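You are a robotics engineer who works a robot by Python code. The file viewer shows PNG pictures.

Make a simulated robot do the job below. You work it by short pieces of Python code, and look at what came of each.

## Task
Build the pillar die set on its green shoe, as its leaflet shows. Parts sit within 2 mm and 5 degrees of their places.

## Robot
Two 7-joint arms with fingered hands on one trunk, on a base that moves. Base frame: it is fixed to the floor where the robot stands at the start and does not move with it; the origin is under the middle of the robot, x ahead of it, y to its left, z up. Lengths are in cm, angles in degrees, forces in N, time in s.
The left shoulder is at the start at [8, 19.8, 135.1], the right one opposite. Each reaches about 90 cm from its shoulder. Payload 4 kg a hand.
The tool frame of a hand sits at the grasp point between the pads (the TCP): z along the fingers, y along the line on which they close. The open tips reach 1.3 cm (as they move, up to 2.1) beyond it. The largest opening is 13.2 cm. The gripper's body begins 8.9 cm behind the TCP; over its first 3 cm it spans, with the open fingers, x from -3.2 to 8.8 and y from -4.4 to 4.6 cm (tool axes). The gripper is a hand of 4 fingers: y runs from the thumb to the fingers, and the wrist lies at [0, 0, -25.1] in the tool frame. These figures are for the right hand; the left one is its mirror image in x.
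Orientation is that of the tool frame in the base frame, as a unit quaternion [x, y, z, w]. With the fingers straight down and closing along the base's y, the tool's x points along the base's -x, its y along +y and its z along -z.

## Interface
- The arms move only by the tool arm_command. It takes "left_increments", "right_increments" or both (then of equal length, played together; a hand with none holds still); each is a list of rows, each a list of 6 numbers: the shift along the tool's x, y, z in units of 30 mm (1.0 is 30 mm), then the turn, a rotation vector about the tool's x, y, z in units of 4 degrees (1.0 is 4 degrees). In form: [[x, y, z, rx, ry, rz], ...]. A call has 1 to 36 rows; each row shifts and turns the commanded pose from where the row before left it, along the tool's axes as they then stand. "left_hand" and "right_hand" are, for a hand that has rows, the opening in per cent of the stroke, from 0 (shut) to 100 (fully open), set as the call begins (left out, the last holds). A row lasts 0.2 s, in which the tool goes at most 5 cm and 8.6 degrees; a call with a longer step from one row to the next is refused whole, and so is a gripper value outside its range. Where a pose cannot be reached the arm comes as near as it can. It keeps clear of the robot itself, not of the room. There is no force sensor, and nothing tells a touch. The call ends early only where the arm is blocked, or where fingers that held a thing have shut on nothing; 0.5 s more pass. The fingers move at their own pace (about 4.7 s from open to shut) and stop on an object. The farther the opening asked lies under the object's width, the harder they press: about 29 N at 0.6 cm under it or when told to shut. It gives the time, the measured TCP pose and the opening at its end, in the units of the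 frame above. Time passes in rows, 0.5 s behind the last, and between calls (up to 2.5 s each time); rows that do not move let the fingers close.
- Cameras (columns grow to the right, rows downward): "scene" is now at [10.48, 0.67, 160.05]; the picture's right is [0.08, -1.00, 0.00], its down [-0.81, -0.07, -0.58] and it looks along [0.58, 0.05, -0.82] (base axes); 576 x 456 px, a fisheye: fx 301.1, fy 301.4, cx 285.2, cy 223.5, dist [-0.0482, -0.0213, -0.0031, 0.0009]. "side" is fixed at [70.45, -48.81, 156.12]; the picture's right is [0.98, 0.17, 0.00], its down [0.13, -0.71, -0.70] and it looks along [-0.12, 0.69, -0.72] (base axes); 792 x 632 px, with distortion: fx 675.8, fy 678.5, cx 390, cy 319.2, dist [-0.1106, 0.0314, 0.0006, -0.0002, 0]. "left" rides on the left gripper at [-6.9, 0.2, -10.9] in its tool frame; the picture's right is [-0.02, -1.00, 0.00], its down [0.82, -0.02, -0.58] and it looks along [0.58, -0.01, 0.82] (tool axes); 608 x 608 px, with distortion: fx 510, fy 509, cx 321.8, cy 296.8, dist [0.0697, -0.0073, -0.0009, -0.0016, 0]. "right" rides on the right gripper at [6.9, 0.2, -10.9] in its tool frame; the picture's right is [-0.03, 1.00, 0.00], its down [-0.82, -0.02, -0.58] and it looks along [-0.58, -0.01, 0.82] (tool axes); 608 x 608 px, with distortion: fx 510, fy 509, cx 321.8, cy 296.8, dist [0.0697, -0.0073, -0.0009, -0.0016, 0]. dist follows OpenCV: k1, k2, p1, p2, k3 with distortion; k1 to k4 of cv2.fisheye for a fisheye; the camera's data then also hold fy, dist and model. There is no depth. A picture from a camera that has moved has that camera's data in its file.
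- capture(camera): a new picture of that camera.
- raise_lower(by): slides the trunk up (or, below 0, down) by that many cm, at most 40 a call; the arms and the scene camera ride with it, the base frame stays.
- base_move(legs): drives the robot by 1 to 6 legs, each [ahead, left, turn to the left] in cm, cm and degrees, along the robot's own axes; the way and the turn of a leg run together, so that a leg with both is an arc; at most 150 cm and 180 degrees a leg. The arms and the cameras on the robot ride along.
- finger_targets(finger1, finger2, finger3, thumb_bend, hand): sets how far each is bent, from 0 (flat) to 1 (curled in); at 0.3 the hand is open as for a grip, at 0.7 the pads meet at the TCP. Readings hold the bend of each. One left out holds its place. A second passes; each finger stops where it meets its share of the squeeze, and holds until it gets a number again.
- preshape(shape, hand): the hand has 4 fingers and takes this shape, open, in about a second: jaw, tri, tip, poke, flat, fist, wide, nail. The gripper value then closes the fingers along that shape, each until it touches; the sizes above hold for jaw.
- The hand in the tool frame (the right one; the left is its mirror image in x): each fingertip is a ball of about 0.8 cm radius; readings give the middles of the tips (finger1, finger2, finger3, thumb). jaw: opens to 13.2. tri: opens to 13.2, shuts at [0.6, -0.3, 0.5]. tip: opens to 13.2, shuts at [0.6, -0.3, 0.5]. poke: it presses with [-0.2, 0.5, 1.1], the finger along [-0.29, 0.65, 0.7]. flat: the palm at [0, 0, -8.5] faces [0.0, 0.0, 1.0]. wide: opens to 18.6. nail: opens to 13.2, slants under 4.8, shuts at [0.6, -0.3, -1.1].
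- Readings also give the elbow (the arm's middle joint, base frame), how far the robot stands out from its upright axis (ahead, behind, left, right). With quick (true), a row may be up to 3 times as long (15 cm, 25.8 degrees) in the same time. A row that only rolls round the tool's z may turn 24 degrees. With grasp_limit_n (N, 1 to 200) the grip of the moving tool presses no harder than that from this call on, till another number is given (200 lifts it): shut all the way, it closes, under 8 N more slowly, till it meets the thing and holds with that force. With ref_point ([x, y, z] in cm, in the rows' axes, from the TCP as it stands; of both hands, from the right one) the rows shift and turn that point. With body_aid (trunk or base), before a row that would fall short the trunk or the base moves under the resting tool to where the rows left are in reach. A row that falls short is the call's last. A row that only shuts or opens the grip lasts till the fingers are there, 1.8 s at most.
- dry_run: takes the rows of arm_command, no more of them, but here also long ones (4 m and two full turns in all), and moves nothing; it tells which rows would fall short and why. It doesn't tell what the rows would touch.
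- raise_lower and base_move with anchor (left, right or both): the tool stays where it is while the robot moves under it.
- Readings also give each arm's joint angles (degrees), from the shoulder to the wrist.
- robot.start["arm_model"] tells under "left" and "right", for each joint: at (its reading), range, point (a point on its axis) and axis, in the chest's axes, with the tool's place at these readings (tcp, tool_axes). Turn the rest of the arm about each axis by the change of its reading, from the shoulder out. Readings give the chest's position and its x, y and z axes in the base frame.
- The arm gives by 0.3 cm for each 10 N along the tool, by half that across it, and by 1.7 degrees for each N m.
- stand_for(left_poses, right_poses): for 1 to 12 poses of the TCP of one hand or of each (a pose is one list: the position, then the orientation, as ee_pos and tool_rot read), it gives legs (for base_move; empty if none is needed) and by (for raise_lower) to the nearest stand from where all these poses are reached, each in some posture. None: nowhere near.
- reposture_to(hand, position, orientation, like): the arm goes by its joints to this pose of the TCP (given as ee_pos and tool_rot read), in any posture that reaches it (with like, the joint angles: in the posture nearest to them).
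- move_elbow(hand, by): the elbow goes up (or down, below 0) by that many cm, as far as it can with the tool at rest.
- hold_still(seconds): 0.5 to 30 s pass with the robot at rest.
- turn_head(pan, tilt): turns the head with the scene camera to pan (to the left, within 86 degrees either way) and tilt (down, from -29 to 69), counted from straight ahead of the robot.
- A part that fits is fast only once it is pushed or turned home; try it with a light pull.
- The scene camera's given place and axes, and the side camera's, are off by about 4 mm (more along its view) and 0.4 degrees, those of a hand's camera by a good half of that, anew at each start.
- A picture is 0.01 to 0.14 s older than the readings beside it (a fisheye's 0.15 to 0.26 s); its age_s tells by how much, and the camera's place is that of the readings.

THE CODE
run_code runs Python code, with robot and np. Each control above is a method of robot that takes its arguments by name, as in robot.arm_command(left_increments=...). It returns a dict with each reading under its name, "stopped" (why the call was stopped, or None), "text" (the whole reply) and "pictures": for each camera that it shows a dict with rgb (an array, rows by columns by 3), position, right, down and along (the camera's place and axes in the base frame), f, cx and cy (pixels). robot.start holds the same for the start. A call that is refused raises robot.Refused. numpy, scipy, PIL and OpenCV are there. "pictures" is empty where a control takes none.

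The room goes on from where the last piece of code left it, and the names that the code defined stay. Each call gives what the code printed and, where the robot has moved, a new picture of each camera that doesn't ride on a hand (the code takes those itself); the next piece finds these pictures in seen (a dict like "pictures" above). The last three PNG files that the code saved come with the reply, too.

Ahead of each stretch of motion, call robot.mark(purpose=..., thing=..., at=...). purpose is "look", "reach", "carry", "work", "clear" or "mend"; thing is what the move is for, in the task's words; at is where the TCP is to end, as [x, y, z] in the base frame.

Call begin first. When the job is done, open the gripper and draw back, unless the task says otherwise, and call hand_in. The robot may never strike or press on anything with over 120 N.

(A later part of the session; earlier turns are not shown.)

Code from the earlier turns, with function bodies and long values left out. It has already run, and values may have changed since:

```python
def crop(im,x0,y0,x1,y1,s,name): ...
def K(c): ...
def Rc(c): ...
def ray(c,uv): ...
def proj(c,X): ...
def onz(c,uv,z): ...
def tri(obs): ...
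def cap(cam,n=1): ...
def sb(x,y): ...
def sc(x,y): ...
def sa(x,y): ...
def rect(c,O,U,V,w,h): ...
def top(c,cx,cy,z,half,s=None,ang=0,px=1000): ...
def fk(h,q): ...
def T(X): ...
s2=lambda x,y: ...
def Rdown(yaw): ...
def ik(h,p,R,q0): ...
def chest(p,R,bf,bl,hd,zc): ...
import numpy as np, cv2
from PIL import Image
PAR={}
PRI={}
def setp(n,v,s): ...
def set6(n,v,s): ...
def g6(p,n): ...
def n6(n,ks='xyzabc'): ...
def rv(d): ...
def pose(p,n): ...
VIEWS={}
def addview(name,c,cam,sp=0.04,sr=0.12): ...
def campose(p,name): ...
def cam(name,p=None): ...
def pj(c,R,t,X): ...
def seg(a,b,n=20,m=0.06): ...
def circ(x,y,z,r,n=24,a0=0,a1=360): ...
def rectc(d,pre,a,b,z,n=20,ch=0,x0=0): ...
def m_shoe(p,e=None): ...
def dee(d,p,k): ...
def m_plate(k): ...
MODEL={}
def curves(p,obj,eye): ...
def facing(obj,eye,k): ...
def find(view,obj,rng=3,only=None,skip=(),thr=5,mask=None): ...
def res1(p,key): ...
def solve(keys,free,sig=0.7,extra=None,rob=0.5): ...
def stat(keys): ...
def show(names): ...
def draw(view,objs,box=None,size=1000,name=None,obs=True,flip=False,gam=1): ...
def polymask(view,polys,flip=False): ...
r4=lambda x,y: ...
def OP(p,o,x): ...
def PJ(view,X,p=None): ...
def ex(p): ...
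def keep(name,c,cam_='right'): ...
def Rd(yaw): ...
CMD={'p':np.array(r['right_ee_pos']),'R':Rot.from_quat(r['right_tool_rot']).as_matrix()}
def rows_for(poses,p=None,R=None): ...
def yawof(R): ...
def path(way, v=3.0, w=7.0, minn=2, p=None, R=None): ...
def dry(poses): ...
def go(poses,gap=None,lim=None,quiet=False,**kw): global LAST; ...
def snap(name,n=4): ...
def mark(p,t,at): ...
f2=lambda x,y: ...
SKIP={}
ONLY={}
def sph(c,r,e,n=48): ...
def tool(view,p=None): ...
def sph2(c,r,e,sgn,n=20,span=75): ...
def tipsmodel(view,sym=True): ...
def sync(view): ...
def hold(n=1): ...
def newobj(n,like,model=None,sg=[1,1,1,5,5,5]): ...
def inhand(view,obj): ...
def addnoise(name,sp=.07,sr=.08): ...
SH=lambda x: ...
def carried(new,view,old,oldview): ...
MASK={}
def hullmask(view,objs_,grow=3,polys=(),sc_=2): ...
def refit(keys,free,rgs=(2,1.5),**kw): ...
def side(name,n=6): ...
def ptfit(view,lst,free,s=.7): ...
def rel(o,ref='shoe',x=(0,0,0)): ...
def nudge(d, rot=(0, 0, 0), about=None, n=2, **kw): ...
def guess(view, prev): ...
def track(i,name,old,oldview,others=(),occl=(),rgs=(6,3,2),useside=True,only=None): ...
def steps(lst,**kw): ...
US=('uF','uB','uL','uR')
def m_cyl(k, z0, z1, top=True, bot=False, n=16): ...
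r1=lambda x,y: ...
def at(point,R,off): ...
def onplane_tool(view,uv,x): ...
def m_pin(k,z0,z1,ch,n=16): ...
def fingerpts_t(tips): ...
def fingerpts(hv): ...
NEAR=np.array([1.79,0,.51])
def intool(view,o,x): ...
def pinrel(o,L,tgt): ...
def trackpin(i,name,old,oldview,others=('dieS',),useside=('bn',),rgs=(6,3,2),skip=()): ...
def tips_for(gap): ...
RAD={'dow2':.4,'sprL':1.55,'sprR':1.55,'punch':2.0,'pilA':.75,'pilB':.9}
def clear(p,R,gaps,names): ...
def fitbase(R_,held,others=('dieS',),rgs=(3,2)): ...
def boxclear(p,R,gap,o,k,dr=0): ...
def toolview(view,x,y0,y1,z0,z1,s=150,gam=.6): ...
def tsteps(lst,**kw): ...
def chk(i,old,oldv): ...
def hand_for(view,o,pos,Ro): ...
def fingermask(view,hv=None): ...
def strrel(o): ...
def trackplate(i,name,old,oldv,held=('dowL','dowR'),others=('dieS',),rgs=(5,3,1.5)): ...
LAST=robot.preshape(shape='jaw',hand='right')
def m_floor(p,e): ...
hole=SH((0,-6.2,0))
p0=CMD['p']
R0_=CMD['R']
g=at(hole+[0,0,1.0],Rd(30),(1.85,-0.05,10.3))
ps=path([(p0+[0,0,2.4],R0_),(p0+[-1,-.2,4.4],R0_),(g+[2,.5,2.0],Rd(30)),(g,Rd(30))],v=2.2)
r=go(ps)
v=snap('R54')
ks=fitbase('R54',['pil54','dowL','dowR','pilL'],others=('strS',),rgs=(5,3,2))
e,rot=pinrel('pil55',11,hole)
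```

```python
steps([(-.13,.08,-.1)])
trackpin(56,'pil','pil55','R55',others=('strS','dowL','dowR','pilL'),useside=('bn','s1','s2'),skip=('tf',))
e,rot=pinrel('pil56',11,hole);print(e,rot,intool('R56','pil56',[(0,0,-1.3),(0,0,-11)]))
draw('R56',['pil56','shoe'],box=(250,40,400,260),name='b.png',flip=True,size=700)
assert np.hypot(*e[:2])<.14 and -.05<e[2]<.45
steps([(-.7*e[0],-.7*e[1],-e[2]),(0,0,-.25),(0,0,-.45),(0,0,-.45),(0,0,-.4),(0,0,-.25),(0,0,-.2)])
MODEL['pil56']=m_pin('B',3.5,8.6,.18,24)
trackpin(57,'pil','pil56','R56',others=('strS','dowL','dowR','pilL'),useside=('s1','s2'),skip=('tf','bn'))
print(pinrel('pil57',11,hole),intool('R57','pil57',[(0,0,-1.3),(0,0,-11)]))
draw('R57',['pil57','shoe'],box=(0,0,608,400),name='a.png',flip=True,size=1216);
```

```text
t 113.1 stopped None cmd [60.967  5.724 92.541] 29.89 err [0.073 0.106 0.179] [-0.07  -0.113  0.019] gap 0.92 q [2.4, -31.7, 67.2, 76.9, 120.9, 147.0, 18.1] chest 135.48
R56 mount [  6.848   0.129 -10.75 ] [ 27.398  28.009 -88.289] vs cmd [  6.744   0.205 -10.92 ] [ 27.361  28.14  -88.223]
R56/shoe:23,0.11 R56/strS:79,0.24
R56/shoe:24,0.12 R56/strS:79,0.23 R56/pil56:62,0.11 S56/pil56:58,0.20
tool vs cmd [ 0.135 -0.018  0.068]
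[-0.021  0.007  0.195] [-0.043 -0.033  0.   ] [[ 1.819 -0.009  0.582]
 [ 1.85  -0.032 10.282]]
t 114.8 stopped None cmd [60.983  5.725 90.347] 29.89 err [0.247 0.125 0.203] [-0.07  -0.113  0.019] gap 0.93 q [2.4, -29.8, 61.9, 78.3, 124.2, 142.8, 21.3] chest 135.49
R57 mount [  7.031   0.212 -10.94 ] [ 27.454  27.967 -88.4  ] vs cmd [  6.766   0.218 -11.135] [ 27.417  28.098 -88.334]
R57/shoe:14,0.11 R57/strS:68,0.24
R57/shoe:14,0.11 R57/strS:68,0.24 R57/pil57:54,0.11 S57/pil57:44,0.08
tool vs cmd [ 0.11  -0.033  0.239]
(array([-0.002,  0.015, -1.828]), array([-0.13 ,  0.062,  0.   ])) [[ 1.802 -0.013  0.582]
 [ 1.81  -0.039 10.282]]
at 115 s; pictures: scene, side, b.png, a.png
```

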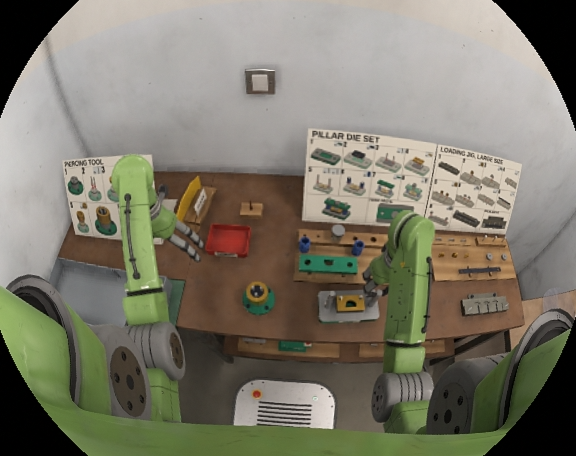

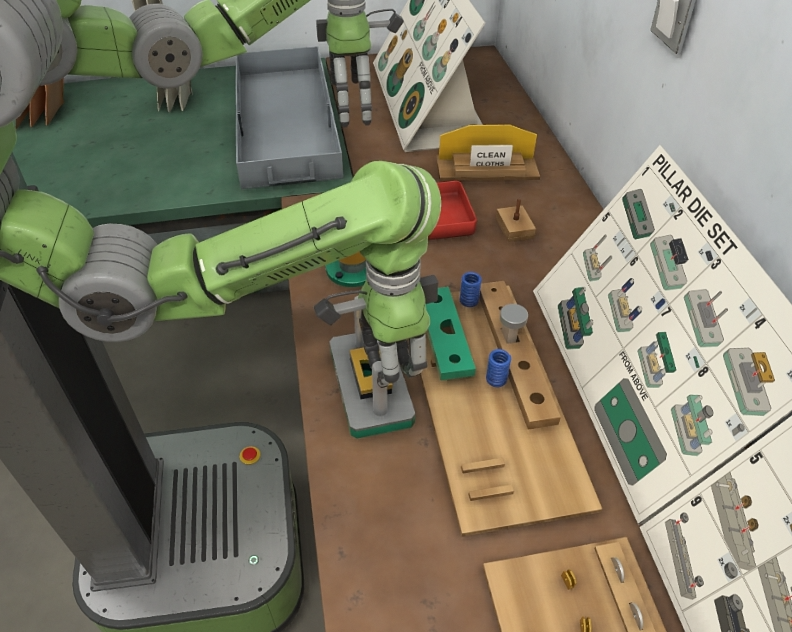

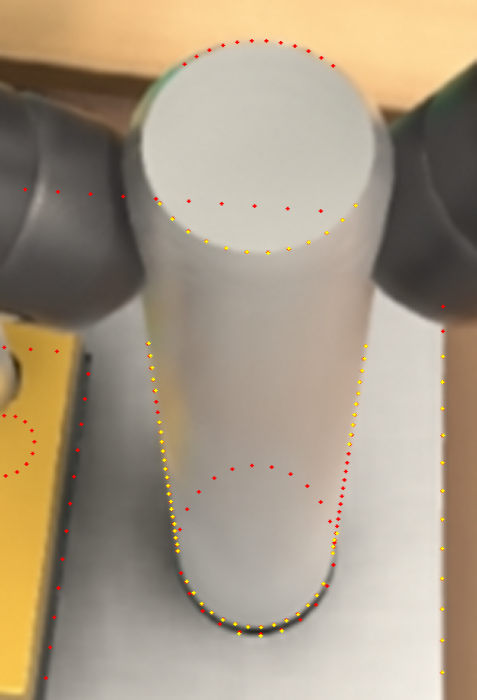

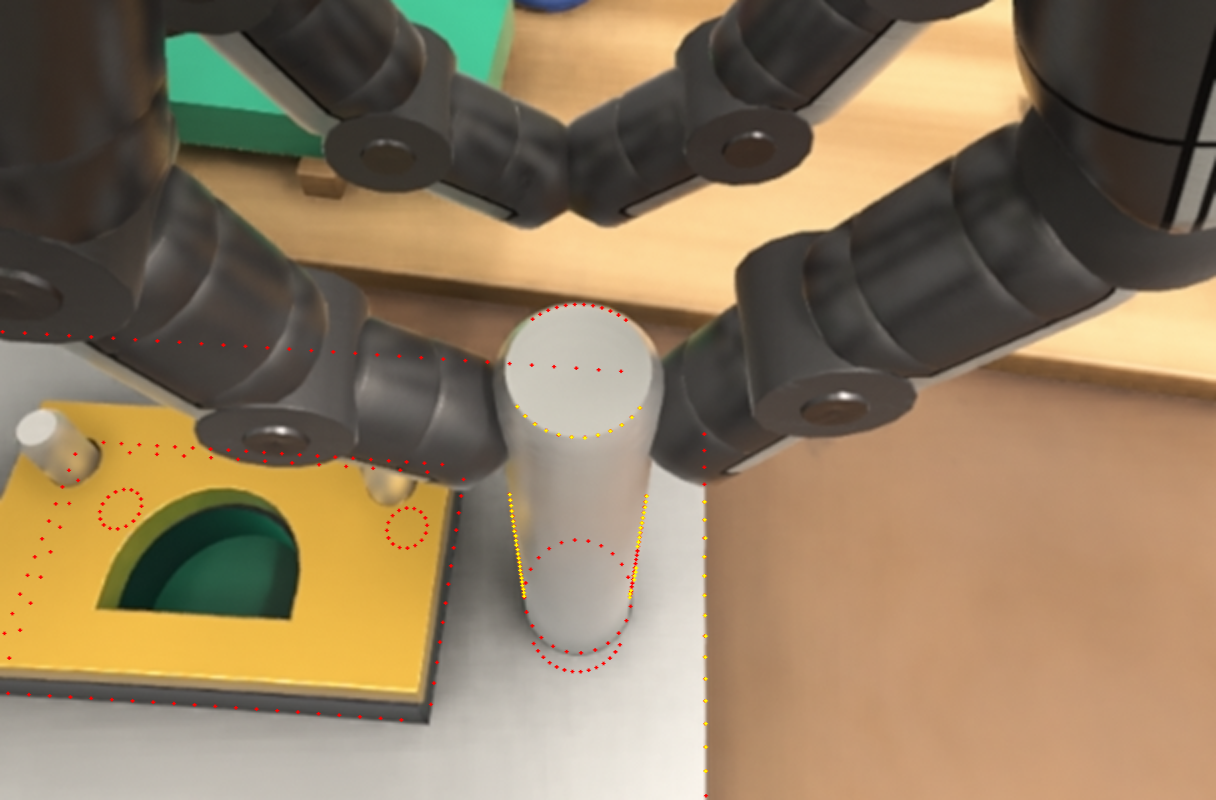

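```python
mark('clear','thick pillar',CMD['p']+[0,0,3])
steps([(0,0,.12),(0,0,.06),(0,0,0),(0,0,0)],gap=3.4);print(LAST['right_fingertips'])
v=snap('R58');v['near']=True;guess('R58','R57');side('S58',8)
newobj('pilR','pil57',sg=[.3,.3,.05,2,2,1])
ks=fitbase('R58',['pilL','pilR','dowL','dowR'],others=('strS',),rgs=(5,3,2));SKIP['R58','pilR']=('bn','tf');ONLY['S58','pilR']=('s1','s2')
refit(ks+[('R58','pilR'),('S58','pilR')],n6('vR58')+n6('pilR','xyzab'),rgs=(4,2,1.2));print(rel('pilR')[0],pinrel('pilR',11,hole));RAD['pilR']=.95
def torus(z,Rm,rw,e,a0,a1,sgn,n=14):
    C=circ(0,0,z,Rm,n,a0,a1);Tg=np.c_[-C[:,1],C[:,0],0*C[:,0]];N=np.cross(Tg,C-e);N/=np.linalg.norm(N,axis=1,keepdims=True)
    N*=np.sign((N[:,:2]*C[:,:2]).sum(1))[:,None];return C+sgn*rw*N
def m_spr(z0=.5,z1=4.5):
    def f(p,e):
        r=p['g.r'];a=np.arctan2(e[1],e[0]);D=np.hypot(e[0],e[1]);b=np.arccos(min(1,r/D));d={};A=np.degrees(a);Rm,rw=p['g.Rm'],p['g.rw']
        for nm,s in(('s1',1),('s2',-1)):
            x,y=r*np.cos(a+s*b),r*np.sin(a+s*b);d[nm]=seg((x,y,-z0),(x,y,-z1),24,0)
        d['tf']=torus(-rw,Rm,rw,e,A+100,A+260,1,20);d['ti']=torus(-rw,Rm,rw,e,A-60,A+60,-1);d['bn']=torus(-p['g.L']+rw,Rm,rw,e,A-60,A+60,1)
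        return d
    return f
setp('g.r',1.53,.1);setp('g.Rm',1.3,.1);setp('g.rw',.27,.05);setp('g.L',5.2,.3)
for o in('sprL','sprR'): MODEL[o]=m_spr();PAR[o+'.z']=86.15;PRI[o+'.z']=(86.15,.2)
kg=[(v_,'sprR') for v_ in('S0','R1','R26','R31')]+[(v_,'sprL') for v_ in('S0','R1','R18','R19')]
for o in('sprL','sprR'): SKIP['R1',o]=('bn',)
MASK['R26','sprR']=fingermask('R26');MASK['R19','sprL']=fingermask('R19')
frg=n6('sprL','xyz')+n6('sprR','xyz')+['g.r','g.Rm','g.rw','g.L']
refit(kg,frg,rgs=(5,3,2));show(frg)
Image.fromarray(np.hstack([cv2.resize(draw(v_,[o],size=700,flip=v_[0]=='R'),(500,700)) for v_,o in(('R31','sprR'),('S0','sprR'),('R18','sprL'))])).save('a.png')
for y in range(-10,80,10): print(y,clear(at(OP(PAR,'sprR',(0,0,-1.0))[0],Rd(y),(0,0,.5)),Rd(y),(3.4,.5),['punch']),clear(at(OP(PAR,'sprL',(0,0,-1.0))[0],Rd(y),(0,0,.5)),Rd(y),(3.4,.5),['punch']))
```

```text
t 116.1 stopped None cmd [60.983  5.725 90.527] 29.89 err [0.067 0.105 0.183] [-0.21  -0.032  0.02 ] gap 3.47 q [2.4, -30.0, 62.2, 78.3, 124.0, 143.1, 21.2] chest 135.48
[[1.84, 2.46, 0.48], [-1.79, 2.36, 0.49], [-1.79, -2.4, 0.49], [1.91, -2.55, 0.5]]
R58 mount [  6.981   0.129 -10.843] [ 27.425  27.996 -88.3  ] vs cmd [  6.856   0.222 -11.035] [ 27.215  28.08  -88.233]
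R58/shoe:23,0.18 R58/strS:70,0.30
R58/shoe:23,0.17 R58/strS:70,0.33 R58/pilR:53,0.10 S58/pilR:39,0.06
[ 0.    -6.202  9.172] (array([-0.015, -0.001, -1.828]), array([-0.006, -0.079,  0.   ]))
S0/sprR:96,0.12 R1/sprR:82,0.46 R26/sprR:48,0.50 R31/sprR:96,0.37 S0/sprL:96,0.18 R1/sprL:82,0.48 R18/sprL:87,0.43 R19/sprL:74,0.65
sprL.x=69.334(0.003) sprL.y=29.200(0.006) sprL.z=85.973(0.013) sprR.x=74.737(0.008) sprR.y=13.865(0.008) sprR.z=85.929(0.010) g.r=1.528(0.002) g.Rm=1.265(0.003) g.rw=0.251(0.006) g.L=4.988(0.021)
-10 {'punch': 0.91, 'leaf': 9.17} {'punch': 3.77, 'leaf': 9.12}
0 {'punch': 0.41, 'leaf': 9.41} {'punch': 3.32, 'leaf': 9.36}
10 {'punch': 0.15, 'leaf': 9.7} {'punch': 3.04, 'leaf': 9.65}
20 {'punch': 0.19, 'leaf': 10.04} {'punch': 3.0, 'leaf': 9.99}
30 {'punch': 0.52, 'leaf': 9.68} {'punch': 3.19, 'leaf': 9.63}
40 {'punch': 1.06, 'leaf': 9.39} {'punch': 3.58, 'leaf': 9.34}
50 {'punch': 1.72, 'leaf': 9.16} {'punch': 3.39, 'leaf': 9.11}
60 {'punch': 2.27, 'leaf': 9.01} {'punch': 3.23, 'leaf': 8.96}
70 {'punch': 2.71, 'leaf': 8.88} {'punch': 3.28, 'leaf': 8.83}
at 116 s; pictures: scene, side, a.png
```

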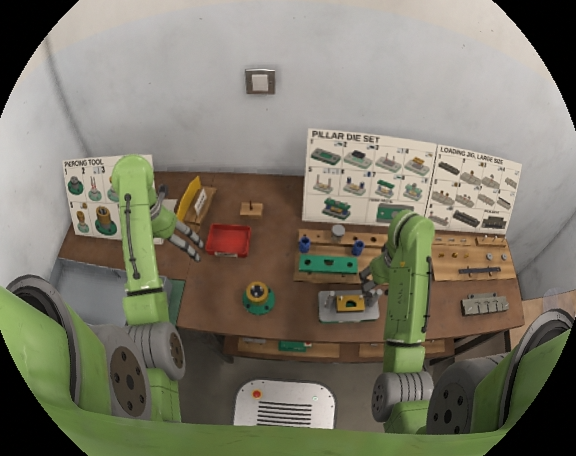

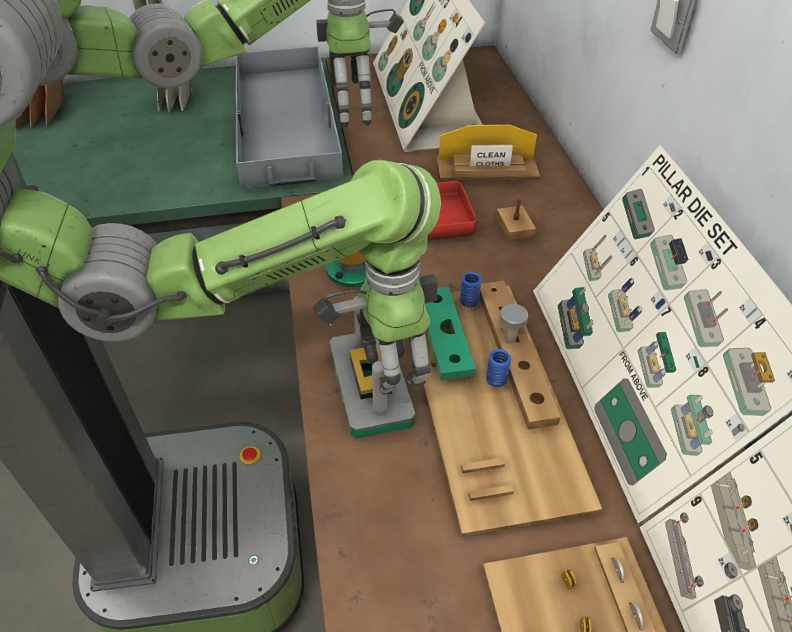

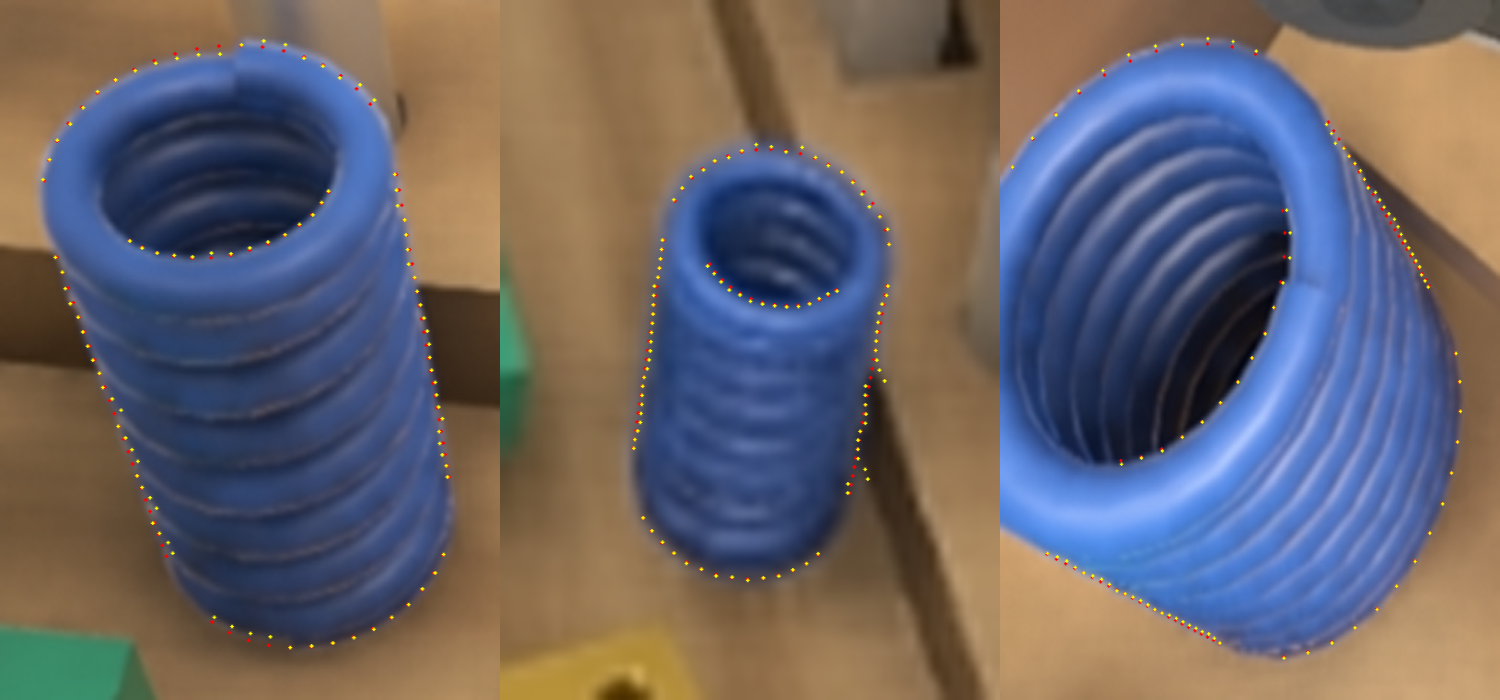

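```python
sync('R58');p0=CMD['p'];R0_=CMD['R']
CEN=np.array([0,0,.5])
g=at(OP(PAR,'sprR',(0,0,-1.1))[0],Rd(38),CEN);mark('reach','first spring',g)
ps=path([(p0+[0,0,2.8],R0_),(p0+[3,1.6,4],Rd(32)),(g+[-1.5,-1,5.6],Rd(38)),(g+[0,0,2.6],Rd(38))],v=2.8);print(len(ps));dry(ps)
cl=[min(clear(p,R,(3.4,),['pilL','pilR','sprR','punch']).values()) for p,R in ps];print(cl)
assert min(cl)>.5
r=go(ps)
v=snap('R59');v['near']=True;side('S59',10)
MASK['R59','sprR']=MASK['R59','top']=fingermask('R59');SKIP['R59','top']=US
refit([('R59','sprR')],n6('vR59'),rgs=(6,3));refit([('R59','sprR'),('R59','top')],n6('vR59'),rgs=(3,2));print(tool('R59')[1]-CMD['p'],intool('R59','sprR',[(0,0,-1.1)]))
draw('R59',['top','sprR','punch'],box=(0,0,608,608),name='a.png',flip=True,size=1216);draw('S59',['pilL','pilR'],name='b.png',size=900);
```

```text
10
every row is in reach
right fingertips at the last pose, as now bent (base frame): [[71.8, 14.8, 87.4], [74.7, 17.0, 87.4], [77.7, 13.2, 87.4], [74.9, 10.8, 87.4]]
[0.63, 1.34, 2.7, 4.31, 6.32, 6.32, 4.68, 3.26, 1.82, 1.28]
t 118.6 stopped None cmd [74.737 13.865 87.929] 38.0 err [ 0.133  0.145 -0.069] [-0.25  -0.329 -0.079] gap 3.47 q [-2.2, 11.7, 37.7, 51.8, 135.3, 125.9, 29.4] chest 135.44
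R59 mount [  6.843   0.162 -10.864] [ 27.362  28.143 -88.173] vs cmd [  6.668   0.28  -10.781] [ 27.122  28.547 -88.106]
R59/sprR:6,0.72
R59/sprR:6,1.68 R59/top:34,0.22
[ 0.188  0.17  -0.139] [[0.26  0.008 2.96 ]]
at 119 s; pictures: scene, side, a.png, b.png
```

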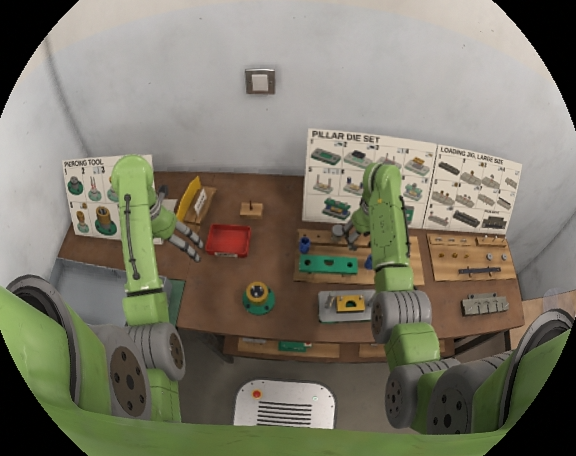

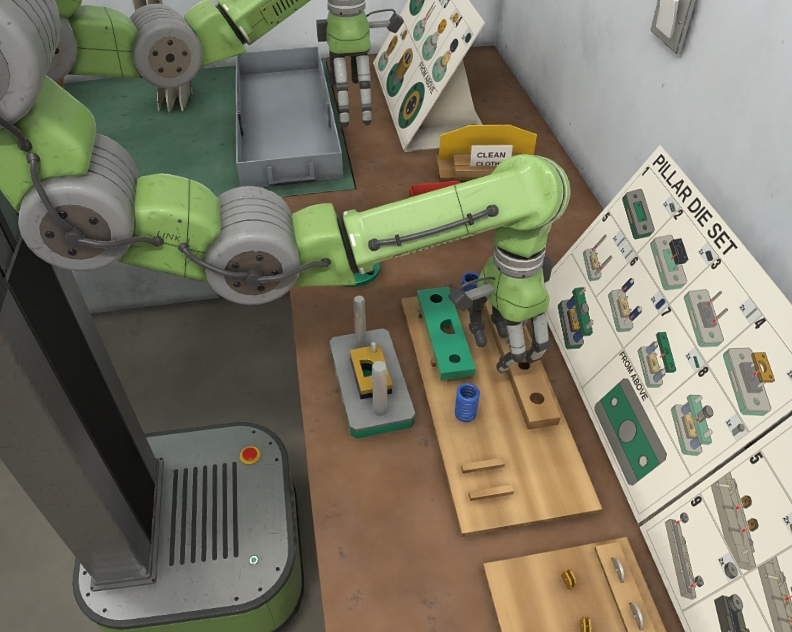

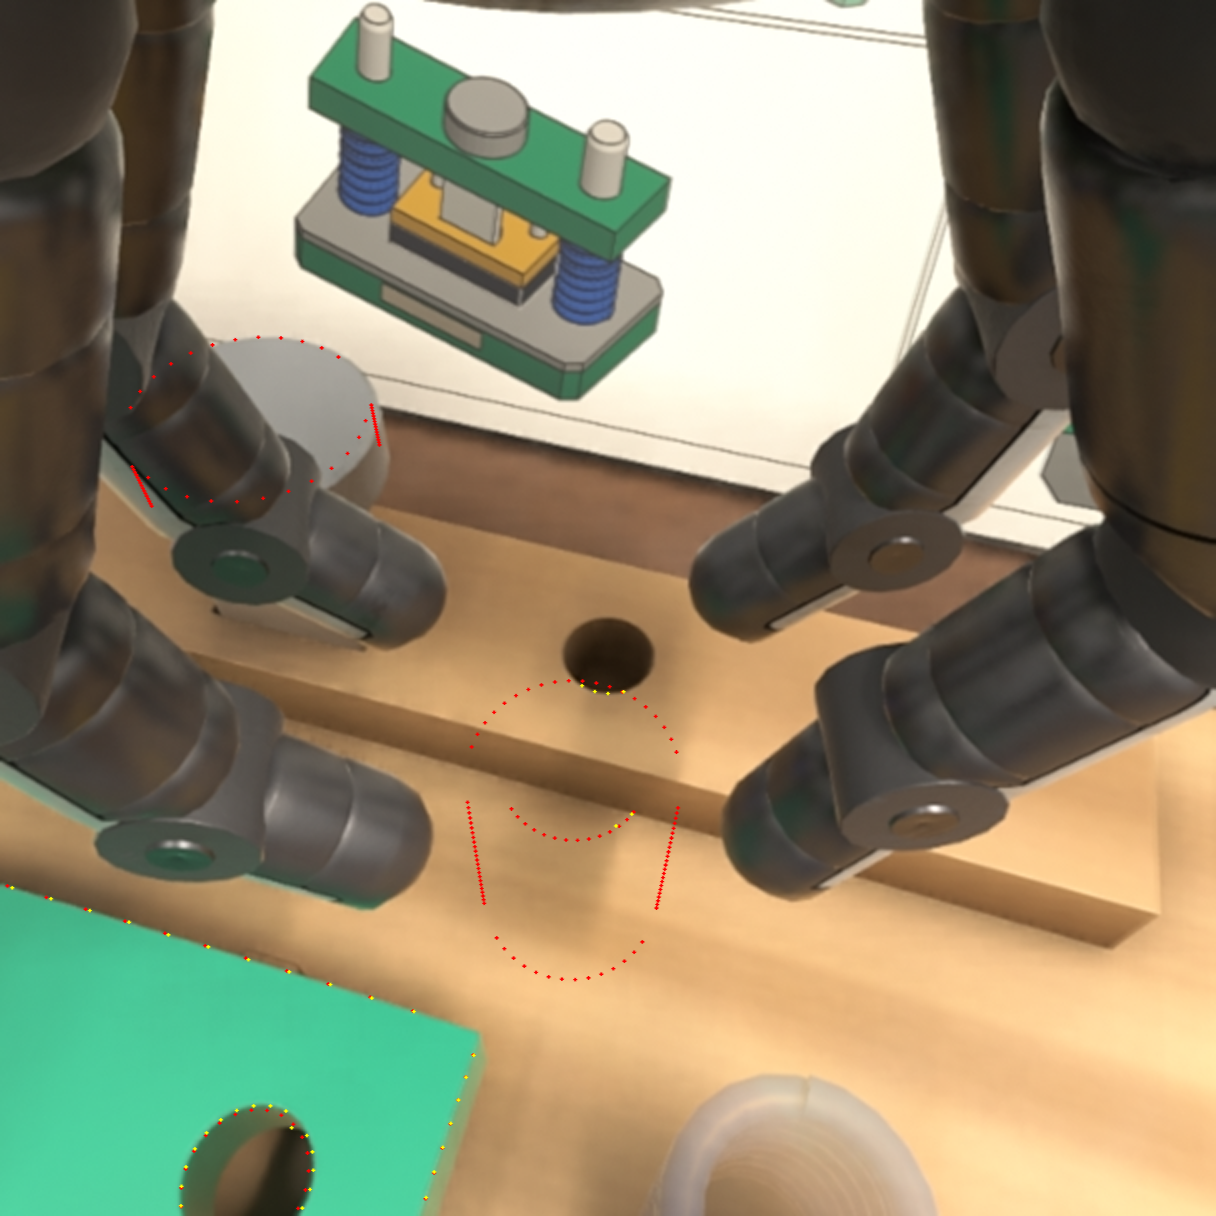

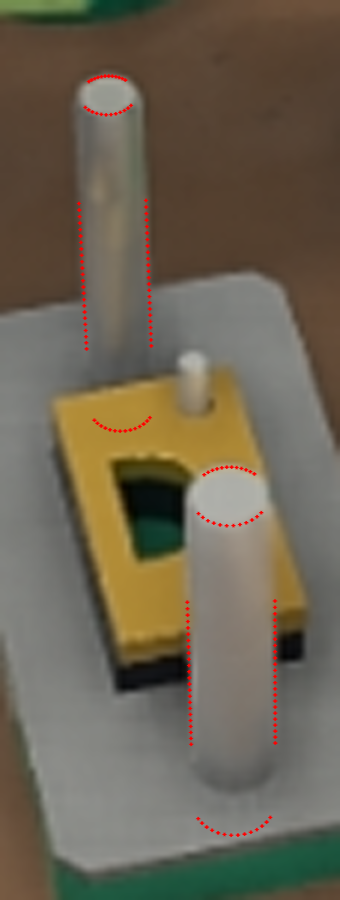

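```python
c=cap('right',4);print([np.abs(a-c['all'][0]).mean() for a in c['all']],c['age_s'])
Image.fromarray(c['rgb'][::-1,::-1]).resize((1000,1000),Image.LANCZOS).save('a.png')
s=side('S60',8);cc=addview('C60',cap('scene',6),'scene')
A=VIEWS['S58']['rgb'][250:550,310:620];B=s['rgb'][250:550,310:620]
Image.fromarray(np.hstack([A,B])).resize((1550,750),Image.LANCZOS).save('b.png')
crop(cc['rgb'],280,210,440,330,7,'c.png')
print(np.abs(VIEWS['S59']['rgb'].astype(float)-s['rgb']).max(),LAST['text'])
```

```text
[np.float64(0.0), np.float64(14.891412201350416), np.float64(8.802338520025392), np.float64(10.467099852839334)] 0.021
2.0 time_s: 118.6
left_ee_pos: [44.94, 55.28, 100.75]
left_tool_rot: [-0.17, 0.985, 0.0, -0.001]
left_finger_gap: 13.2
left_shape: jaw
left_bend: [0.3, 0.3, 0.3, 0.3]
left_fingertips: [[-1.73, 7.39, 0.44], [1.76, 7.38, 0.53], [1.82, -7.42, 0.56], [-1.78, -7.44, 0.48]]
left_joint angles: [17.8, -32.2, 92.7, 55.1, 66.0, -155.0, 138.2]
left_elbow: [21.72, 37.24, 116.21]
right_ee_pos: [74.87, 14.01, 87.86]
right_tool_rot: [-0.325, 0.946, -0.003, 0.002]
right_finger_gap: 3.47
right_shape: jaw
right_bend: [0.6, 0.6, 0.6, 0.6]
right_fingertips: [[1.84, 2.46, 0.48], [-1.85, 2.49, 0.48], [-1.79, -2.47, 0.44], [1.97, -2.46, 0.52]]
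right_joint angles: [-2.2, 11.7, 37.7, 51.8, 135.3, 125.9, 29.4]
right_elbow: [45.9, 2.44, 110.47]
right joints allow a turn about the tool's z of: [150.0, -210.0]
trunk travel left (down, up): [-76.4, 7.6]
robot x, y, heading: [14.32, 11.75, 19.4]
stands out: [63.4, 27.5, 39.3, 27.5]
chest position: [15.08, 11.68, 135.44]
chest axes: [[0.942, 0.3356, -0.0023], [-0.3356, 0.942, -0.0003], [0.0021, 0.001, 1.0]]
head pan, tilt: [4.8, 54.6]
at 119 s; pictures: a.png, b.png, c.png
```

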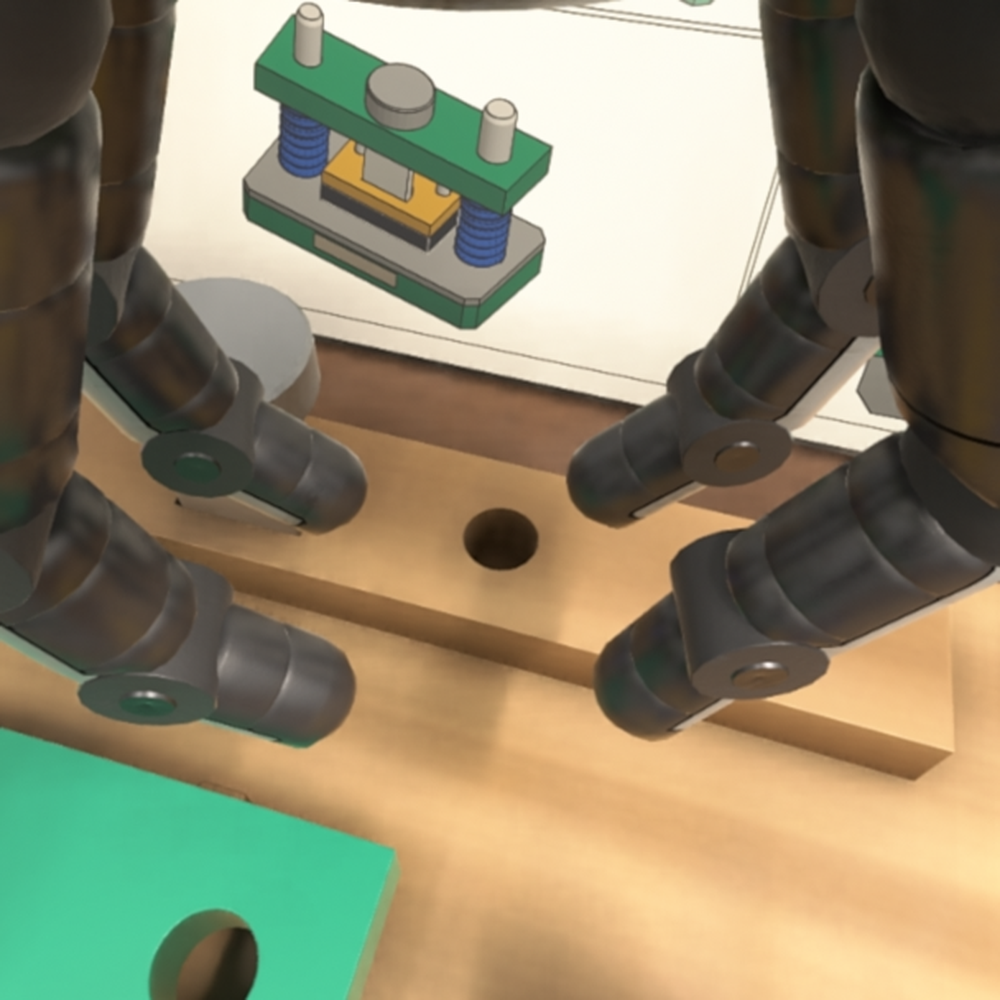

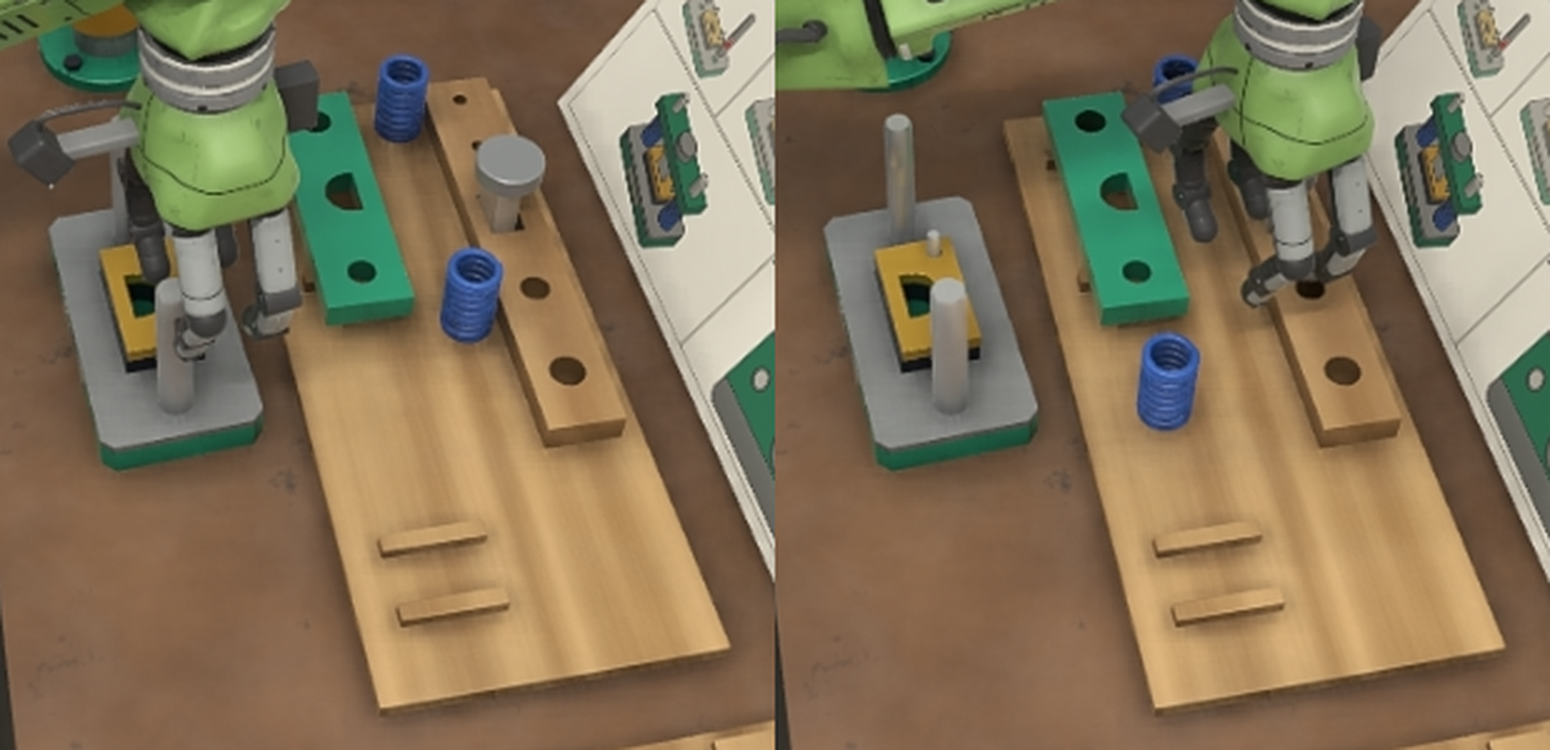

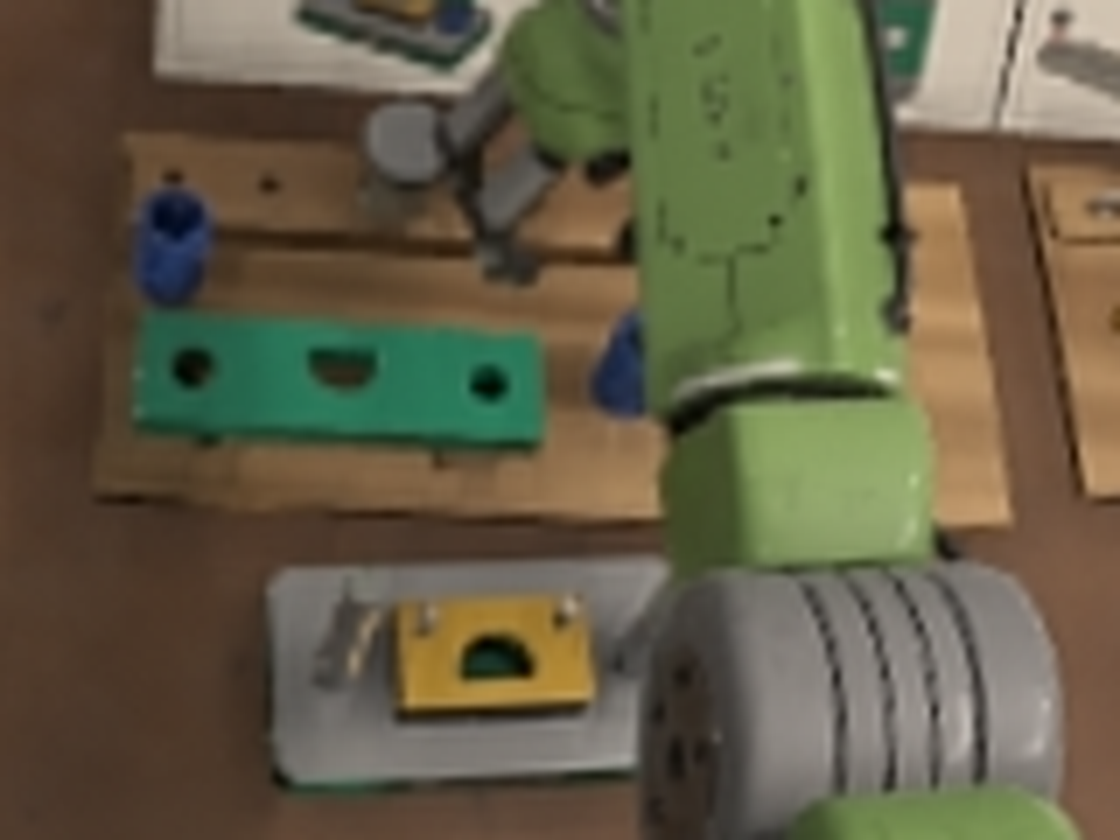

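```python
X=onz(cam('S60'),[(310+(1171-775)/2.5-.3,250+354/2.5-.3)],85.7)[0];print(X)
newobj('sprR',[X[0],X[1],85.95,0,0,0],'sprL',sg=[1,1,.02,1,1,1]);MODEL['sprR']=m_spr()
refit([('S60','sprR')],n6('sprR','xy'),rgs=(3,1.5));show(n6('sprR','xy'))
draw('S60',['sprR'],name='b.png',size=500)
refit([('R59','top')],n6('vR59'),rgs=(2,));sync('R59');p0=CMD['p']
g=at(OP(PAR,'sprR',(0,0,-1.1))[0],Rd(32),CEN);mark('reach','first spring',g)
ps=path([((p0+g+[0,0,2.6])/2+[0,0,.9],Rd(35)),(g+[0,0,2.7],Rd(32))],v=2.2);print(len(ps))
cl=[min(clear(p,R,(3.4,),['pilL','pilR','sprR','punch']).values()) for p,R in ps];print(cl)
assert min(cl)>.5
r=go(ps)
v=snap('R61');v['near']=True;side('S61',10)
MASK['R61','sprR']=MASK['R61','top']=fingermask('R61');SKIP['R61','top']=US
refit([('R61','sprR')],n6('vR61'),rgs=(6,3));refit([('R61','sprR'),('R61','top'),('S60','sprR')],n6('vR61')+n6('sprR','xy'),rgs=(3,2));print(tool('R61')[1]-CMD['p'],intool('R61','sprR',[(0,0,-1.1)]))
draw('R61',['top','sprR','punch'],box=(0,0,608,608),name='a.png',flip=True,size=1216);
```

```text
[70.999  7.194 85.7  ]
S60/sprR:96,0.15
sprR.x=70.981(0.013) sprR.y=7.057(0.022)
R59/top:33,0.16
6
[1.91, 2.1, 1.49, 1.29, 1.2, 1.36]
t 120.2 stopped None cmd [70.981  7.057 88.05 ] 32.0 err [-0.151  0.023  0.11 ] [0.409 0.236 0.52 ] gap 3.47 q [4.8, -4.0, 47.1, 62.3, 131.2, 133.5, 23.2] chest 135.44
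R61 mount [  6.819  -0.006 -11.173] [ 27.367  28.078 -88.365] vs cmd [  6.937  -0.06  -11.28 ] [ 27.836  27.577 -88.008]
R61/sprR:96,0.53
R61/sprR:96,0.54 R61/top:6,2.58 S60/sprR:96,0.15
[-0.079  0.009  0.278] [[-0.045 -0.093  3.478]]
at 120 s; pictures: scene, side, b.png, a.png
```

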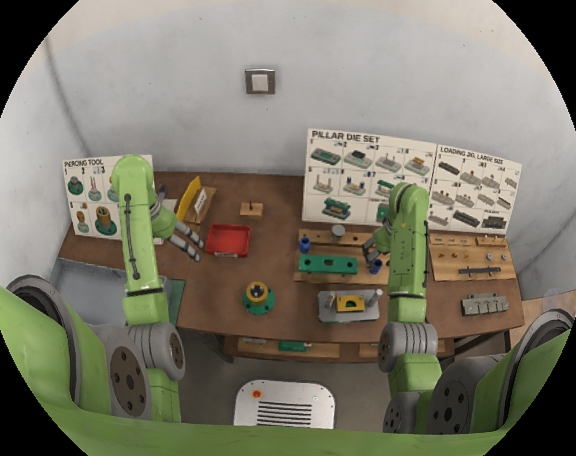

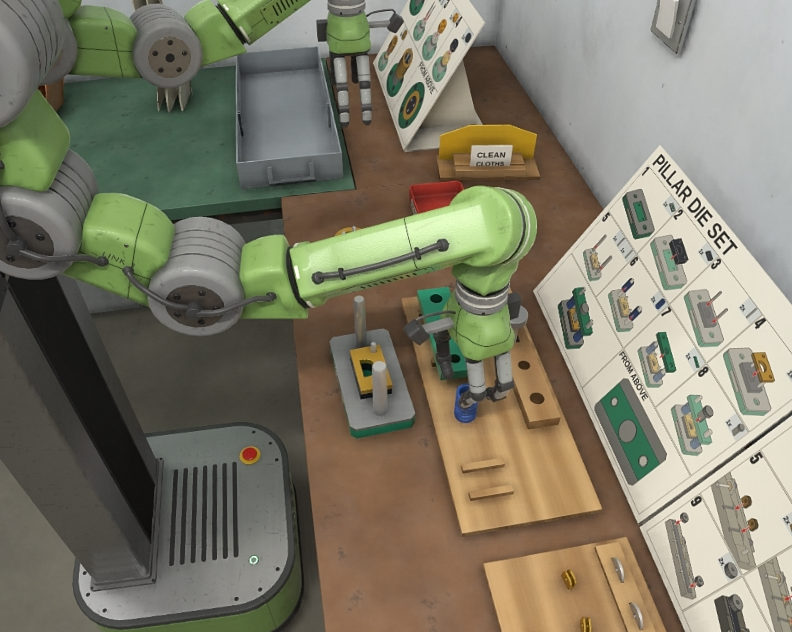

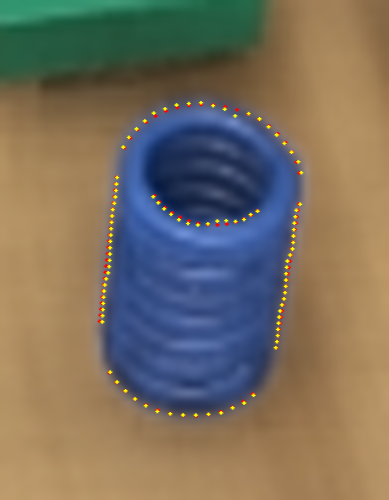

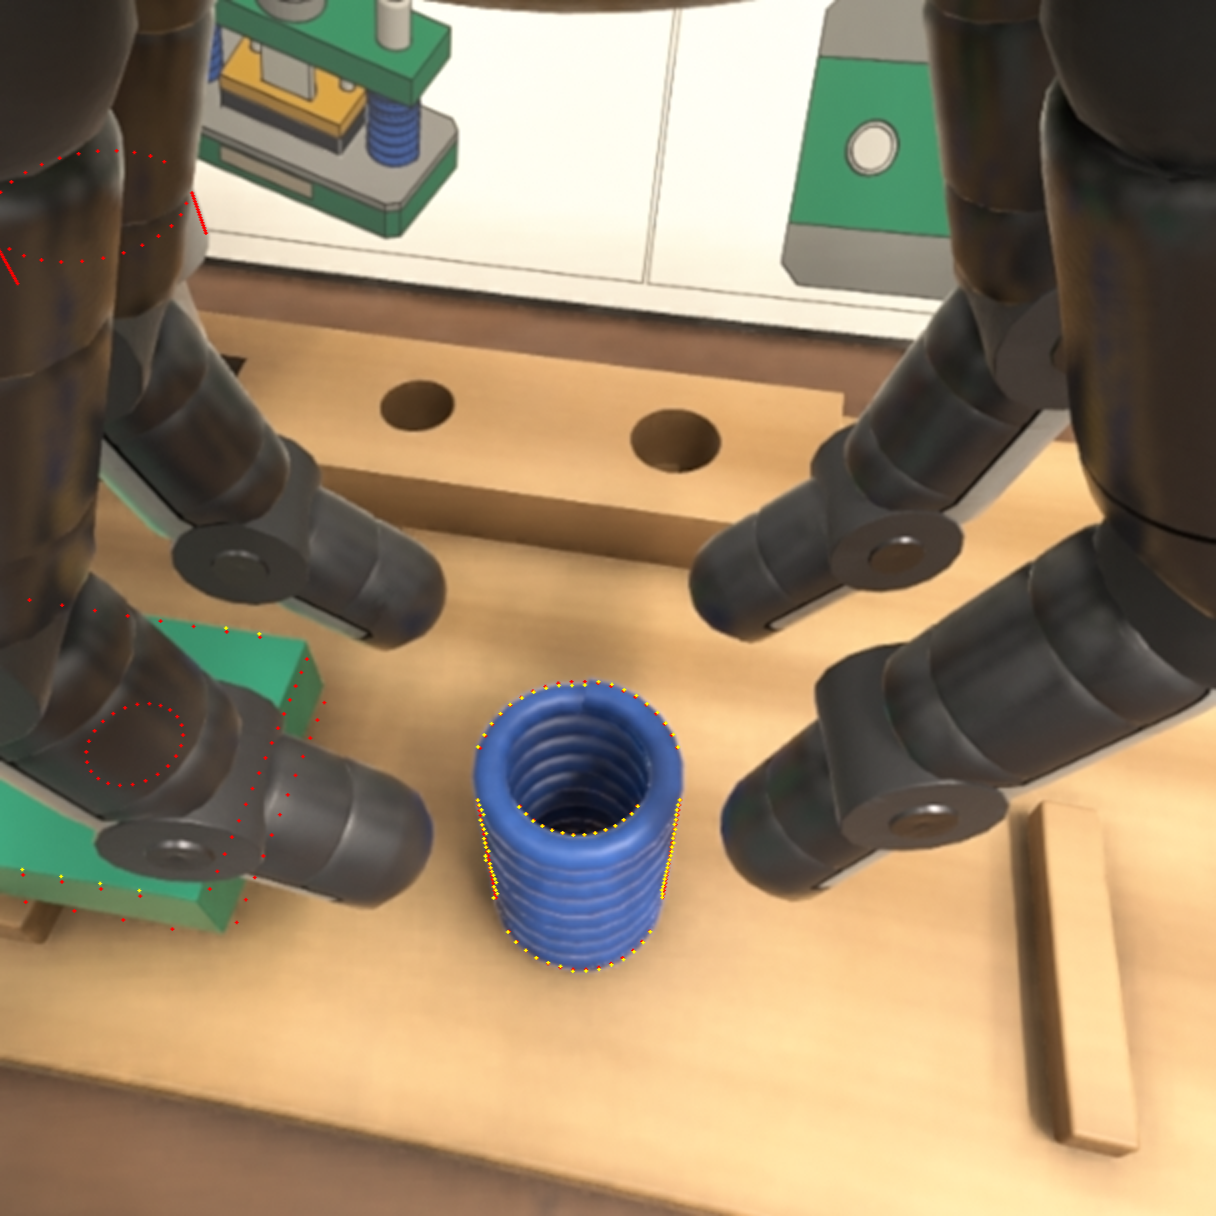

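```python
for k in n6('vR61'): PAR[k]=0
ptfit('R61',[('top',(-2.5,8.5,0),f2(306,642)),('top',(2.5,8.5,-1.6),f2(223,932))],n6('vR61'))
MASK['S61','sprR']=fingermask('S61','R61')
refit([('R61','sprR'),('R61','top'),('S61','sprR')],n6('vR61')+n6('sprR','xy'),rgs=(6,3,2));show(n6('sprR','xy')+n6('vR61'));print(tool('R61')[1]-CMD['p'],intool('R61','sprR',[(0,0,-1.1)]))
sync('R61');g=at(OP(PAR,'sprR',(0,0,-1.1))[0],CMD['R'],CEN)
r=go(path([(g,CMD['R'])],v=1.5))
v=snap('R62');v['near']=True;guess('R62','R61');MASK['R62','sprR']=fingermask('R62')
refit([('R62','sprR')],n6('vR62'),rgs=(6,3,2));print(tool('R62')[1]-CMD['p'],intool('R62','sprR',[(0,0,-1.1),(0,0,-5)]))
draw('R62',['top','sprR'],box=(0,0,608,450),name='a.png',flip=True,size=1216);
```

```text
R61/sprR:96,0.55 R61/top:9,0.32 S61/sprR:62,0.20
sprR.x=70.924(0.011) sprR.y=6.899(0.017) vR61.x=0.037(0.027) vR61.y=-0.154(0.022) vR61.z=0.014(0.030) vR61.a=-0.032(0.068) vR61.b=-0.001(0.069) vR61.c=0.003(0.068)
[-0.114 -0.119  0.245] [[-0.029 -0.091  3.445]]
t 121.4 stopped None cmd [70.927  6.895 85.35 ] 32.43 err [ 0.033 -0.045 -0.11 ] [0.01  0.077 0.088] gap 3.47 q [5.0, -2.3, 41.7, 62.1, 135.4, 127.0, 27.2] chest 135.44
R62 mount [  6.842   0.272 -10.827] [ 27.239  28.171 -88.448] vs cmd [  6.827   0.195 -10.725] [ 27.245  28.06  -88.39 ]
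R62/sprR:95,0.62
[ 0.02  -0.112 -0.06 ] [[-0.044  0.106  0.44 ]
 [-0.056  0.083  4.34 ]]
at 121 s; pictures: scene, side, a.png
```

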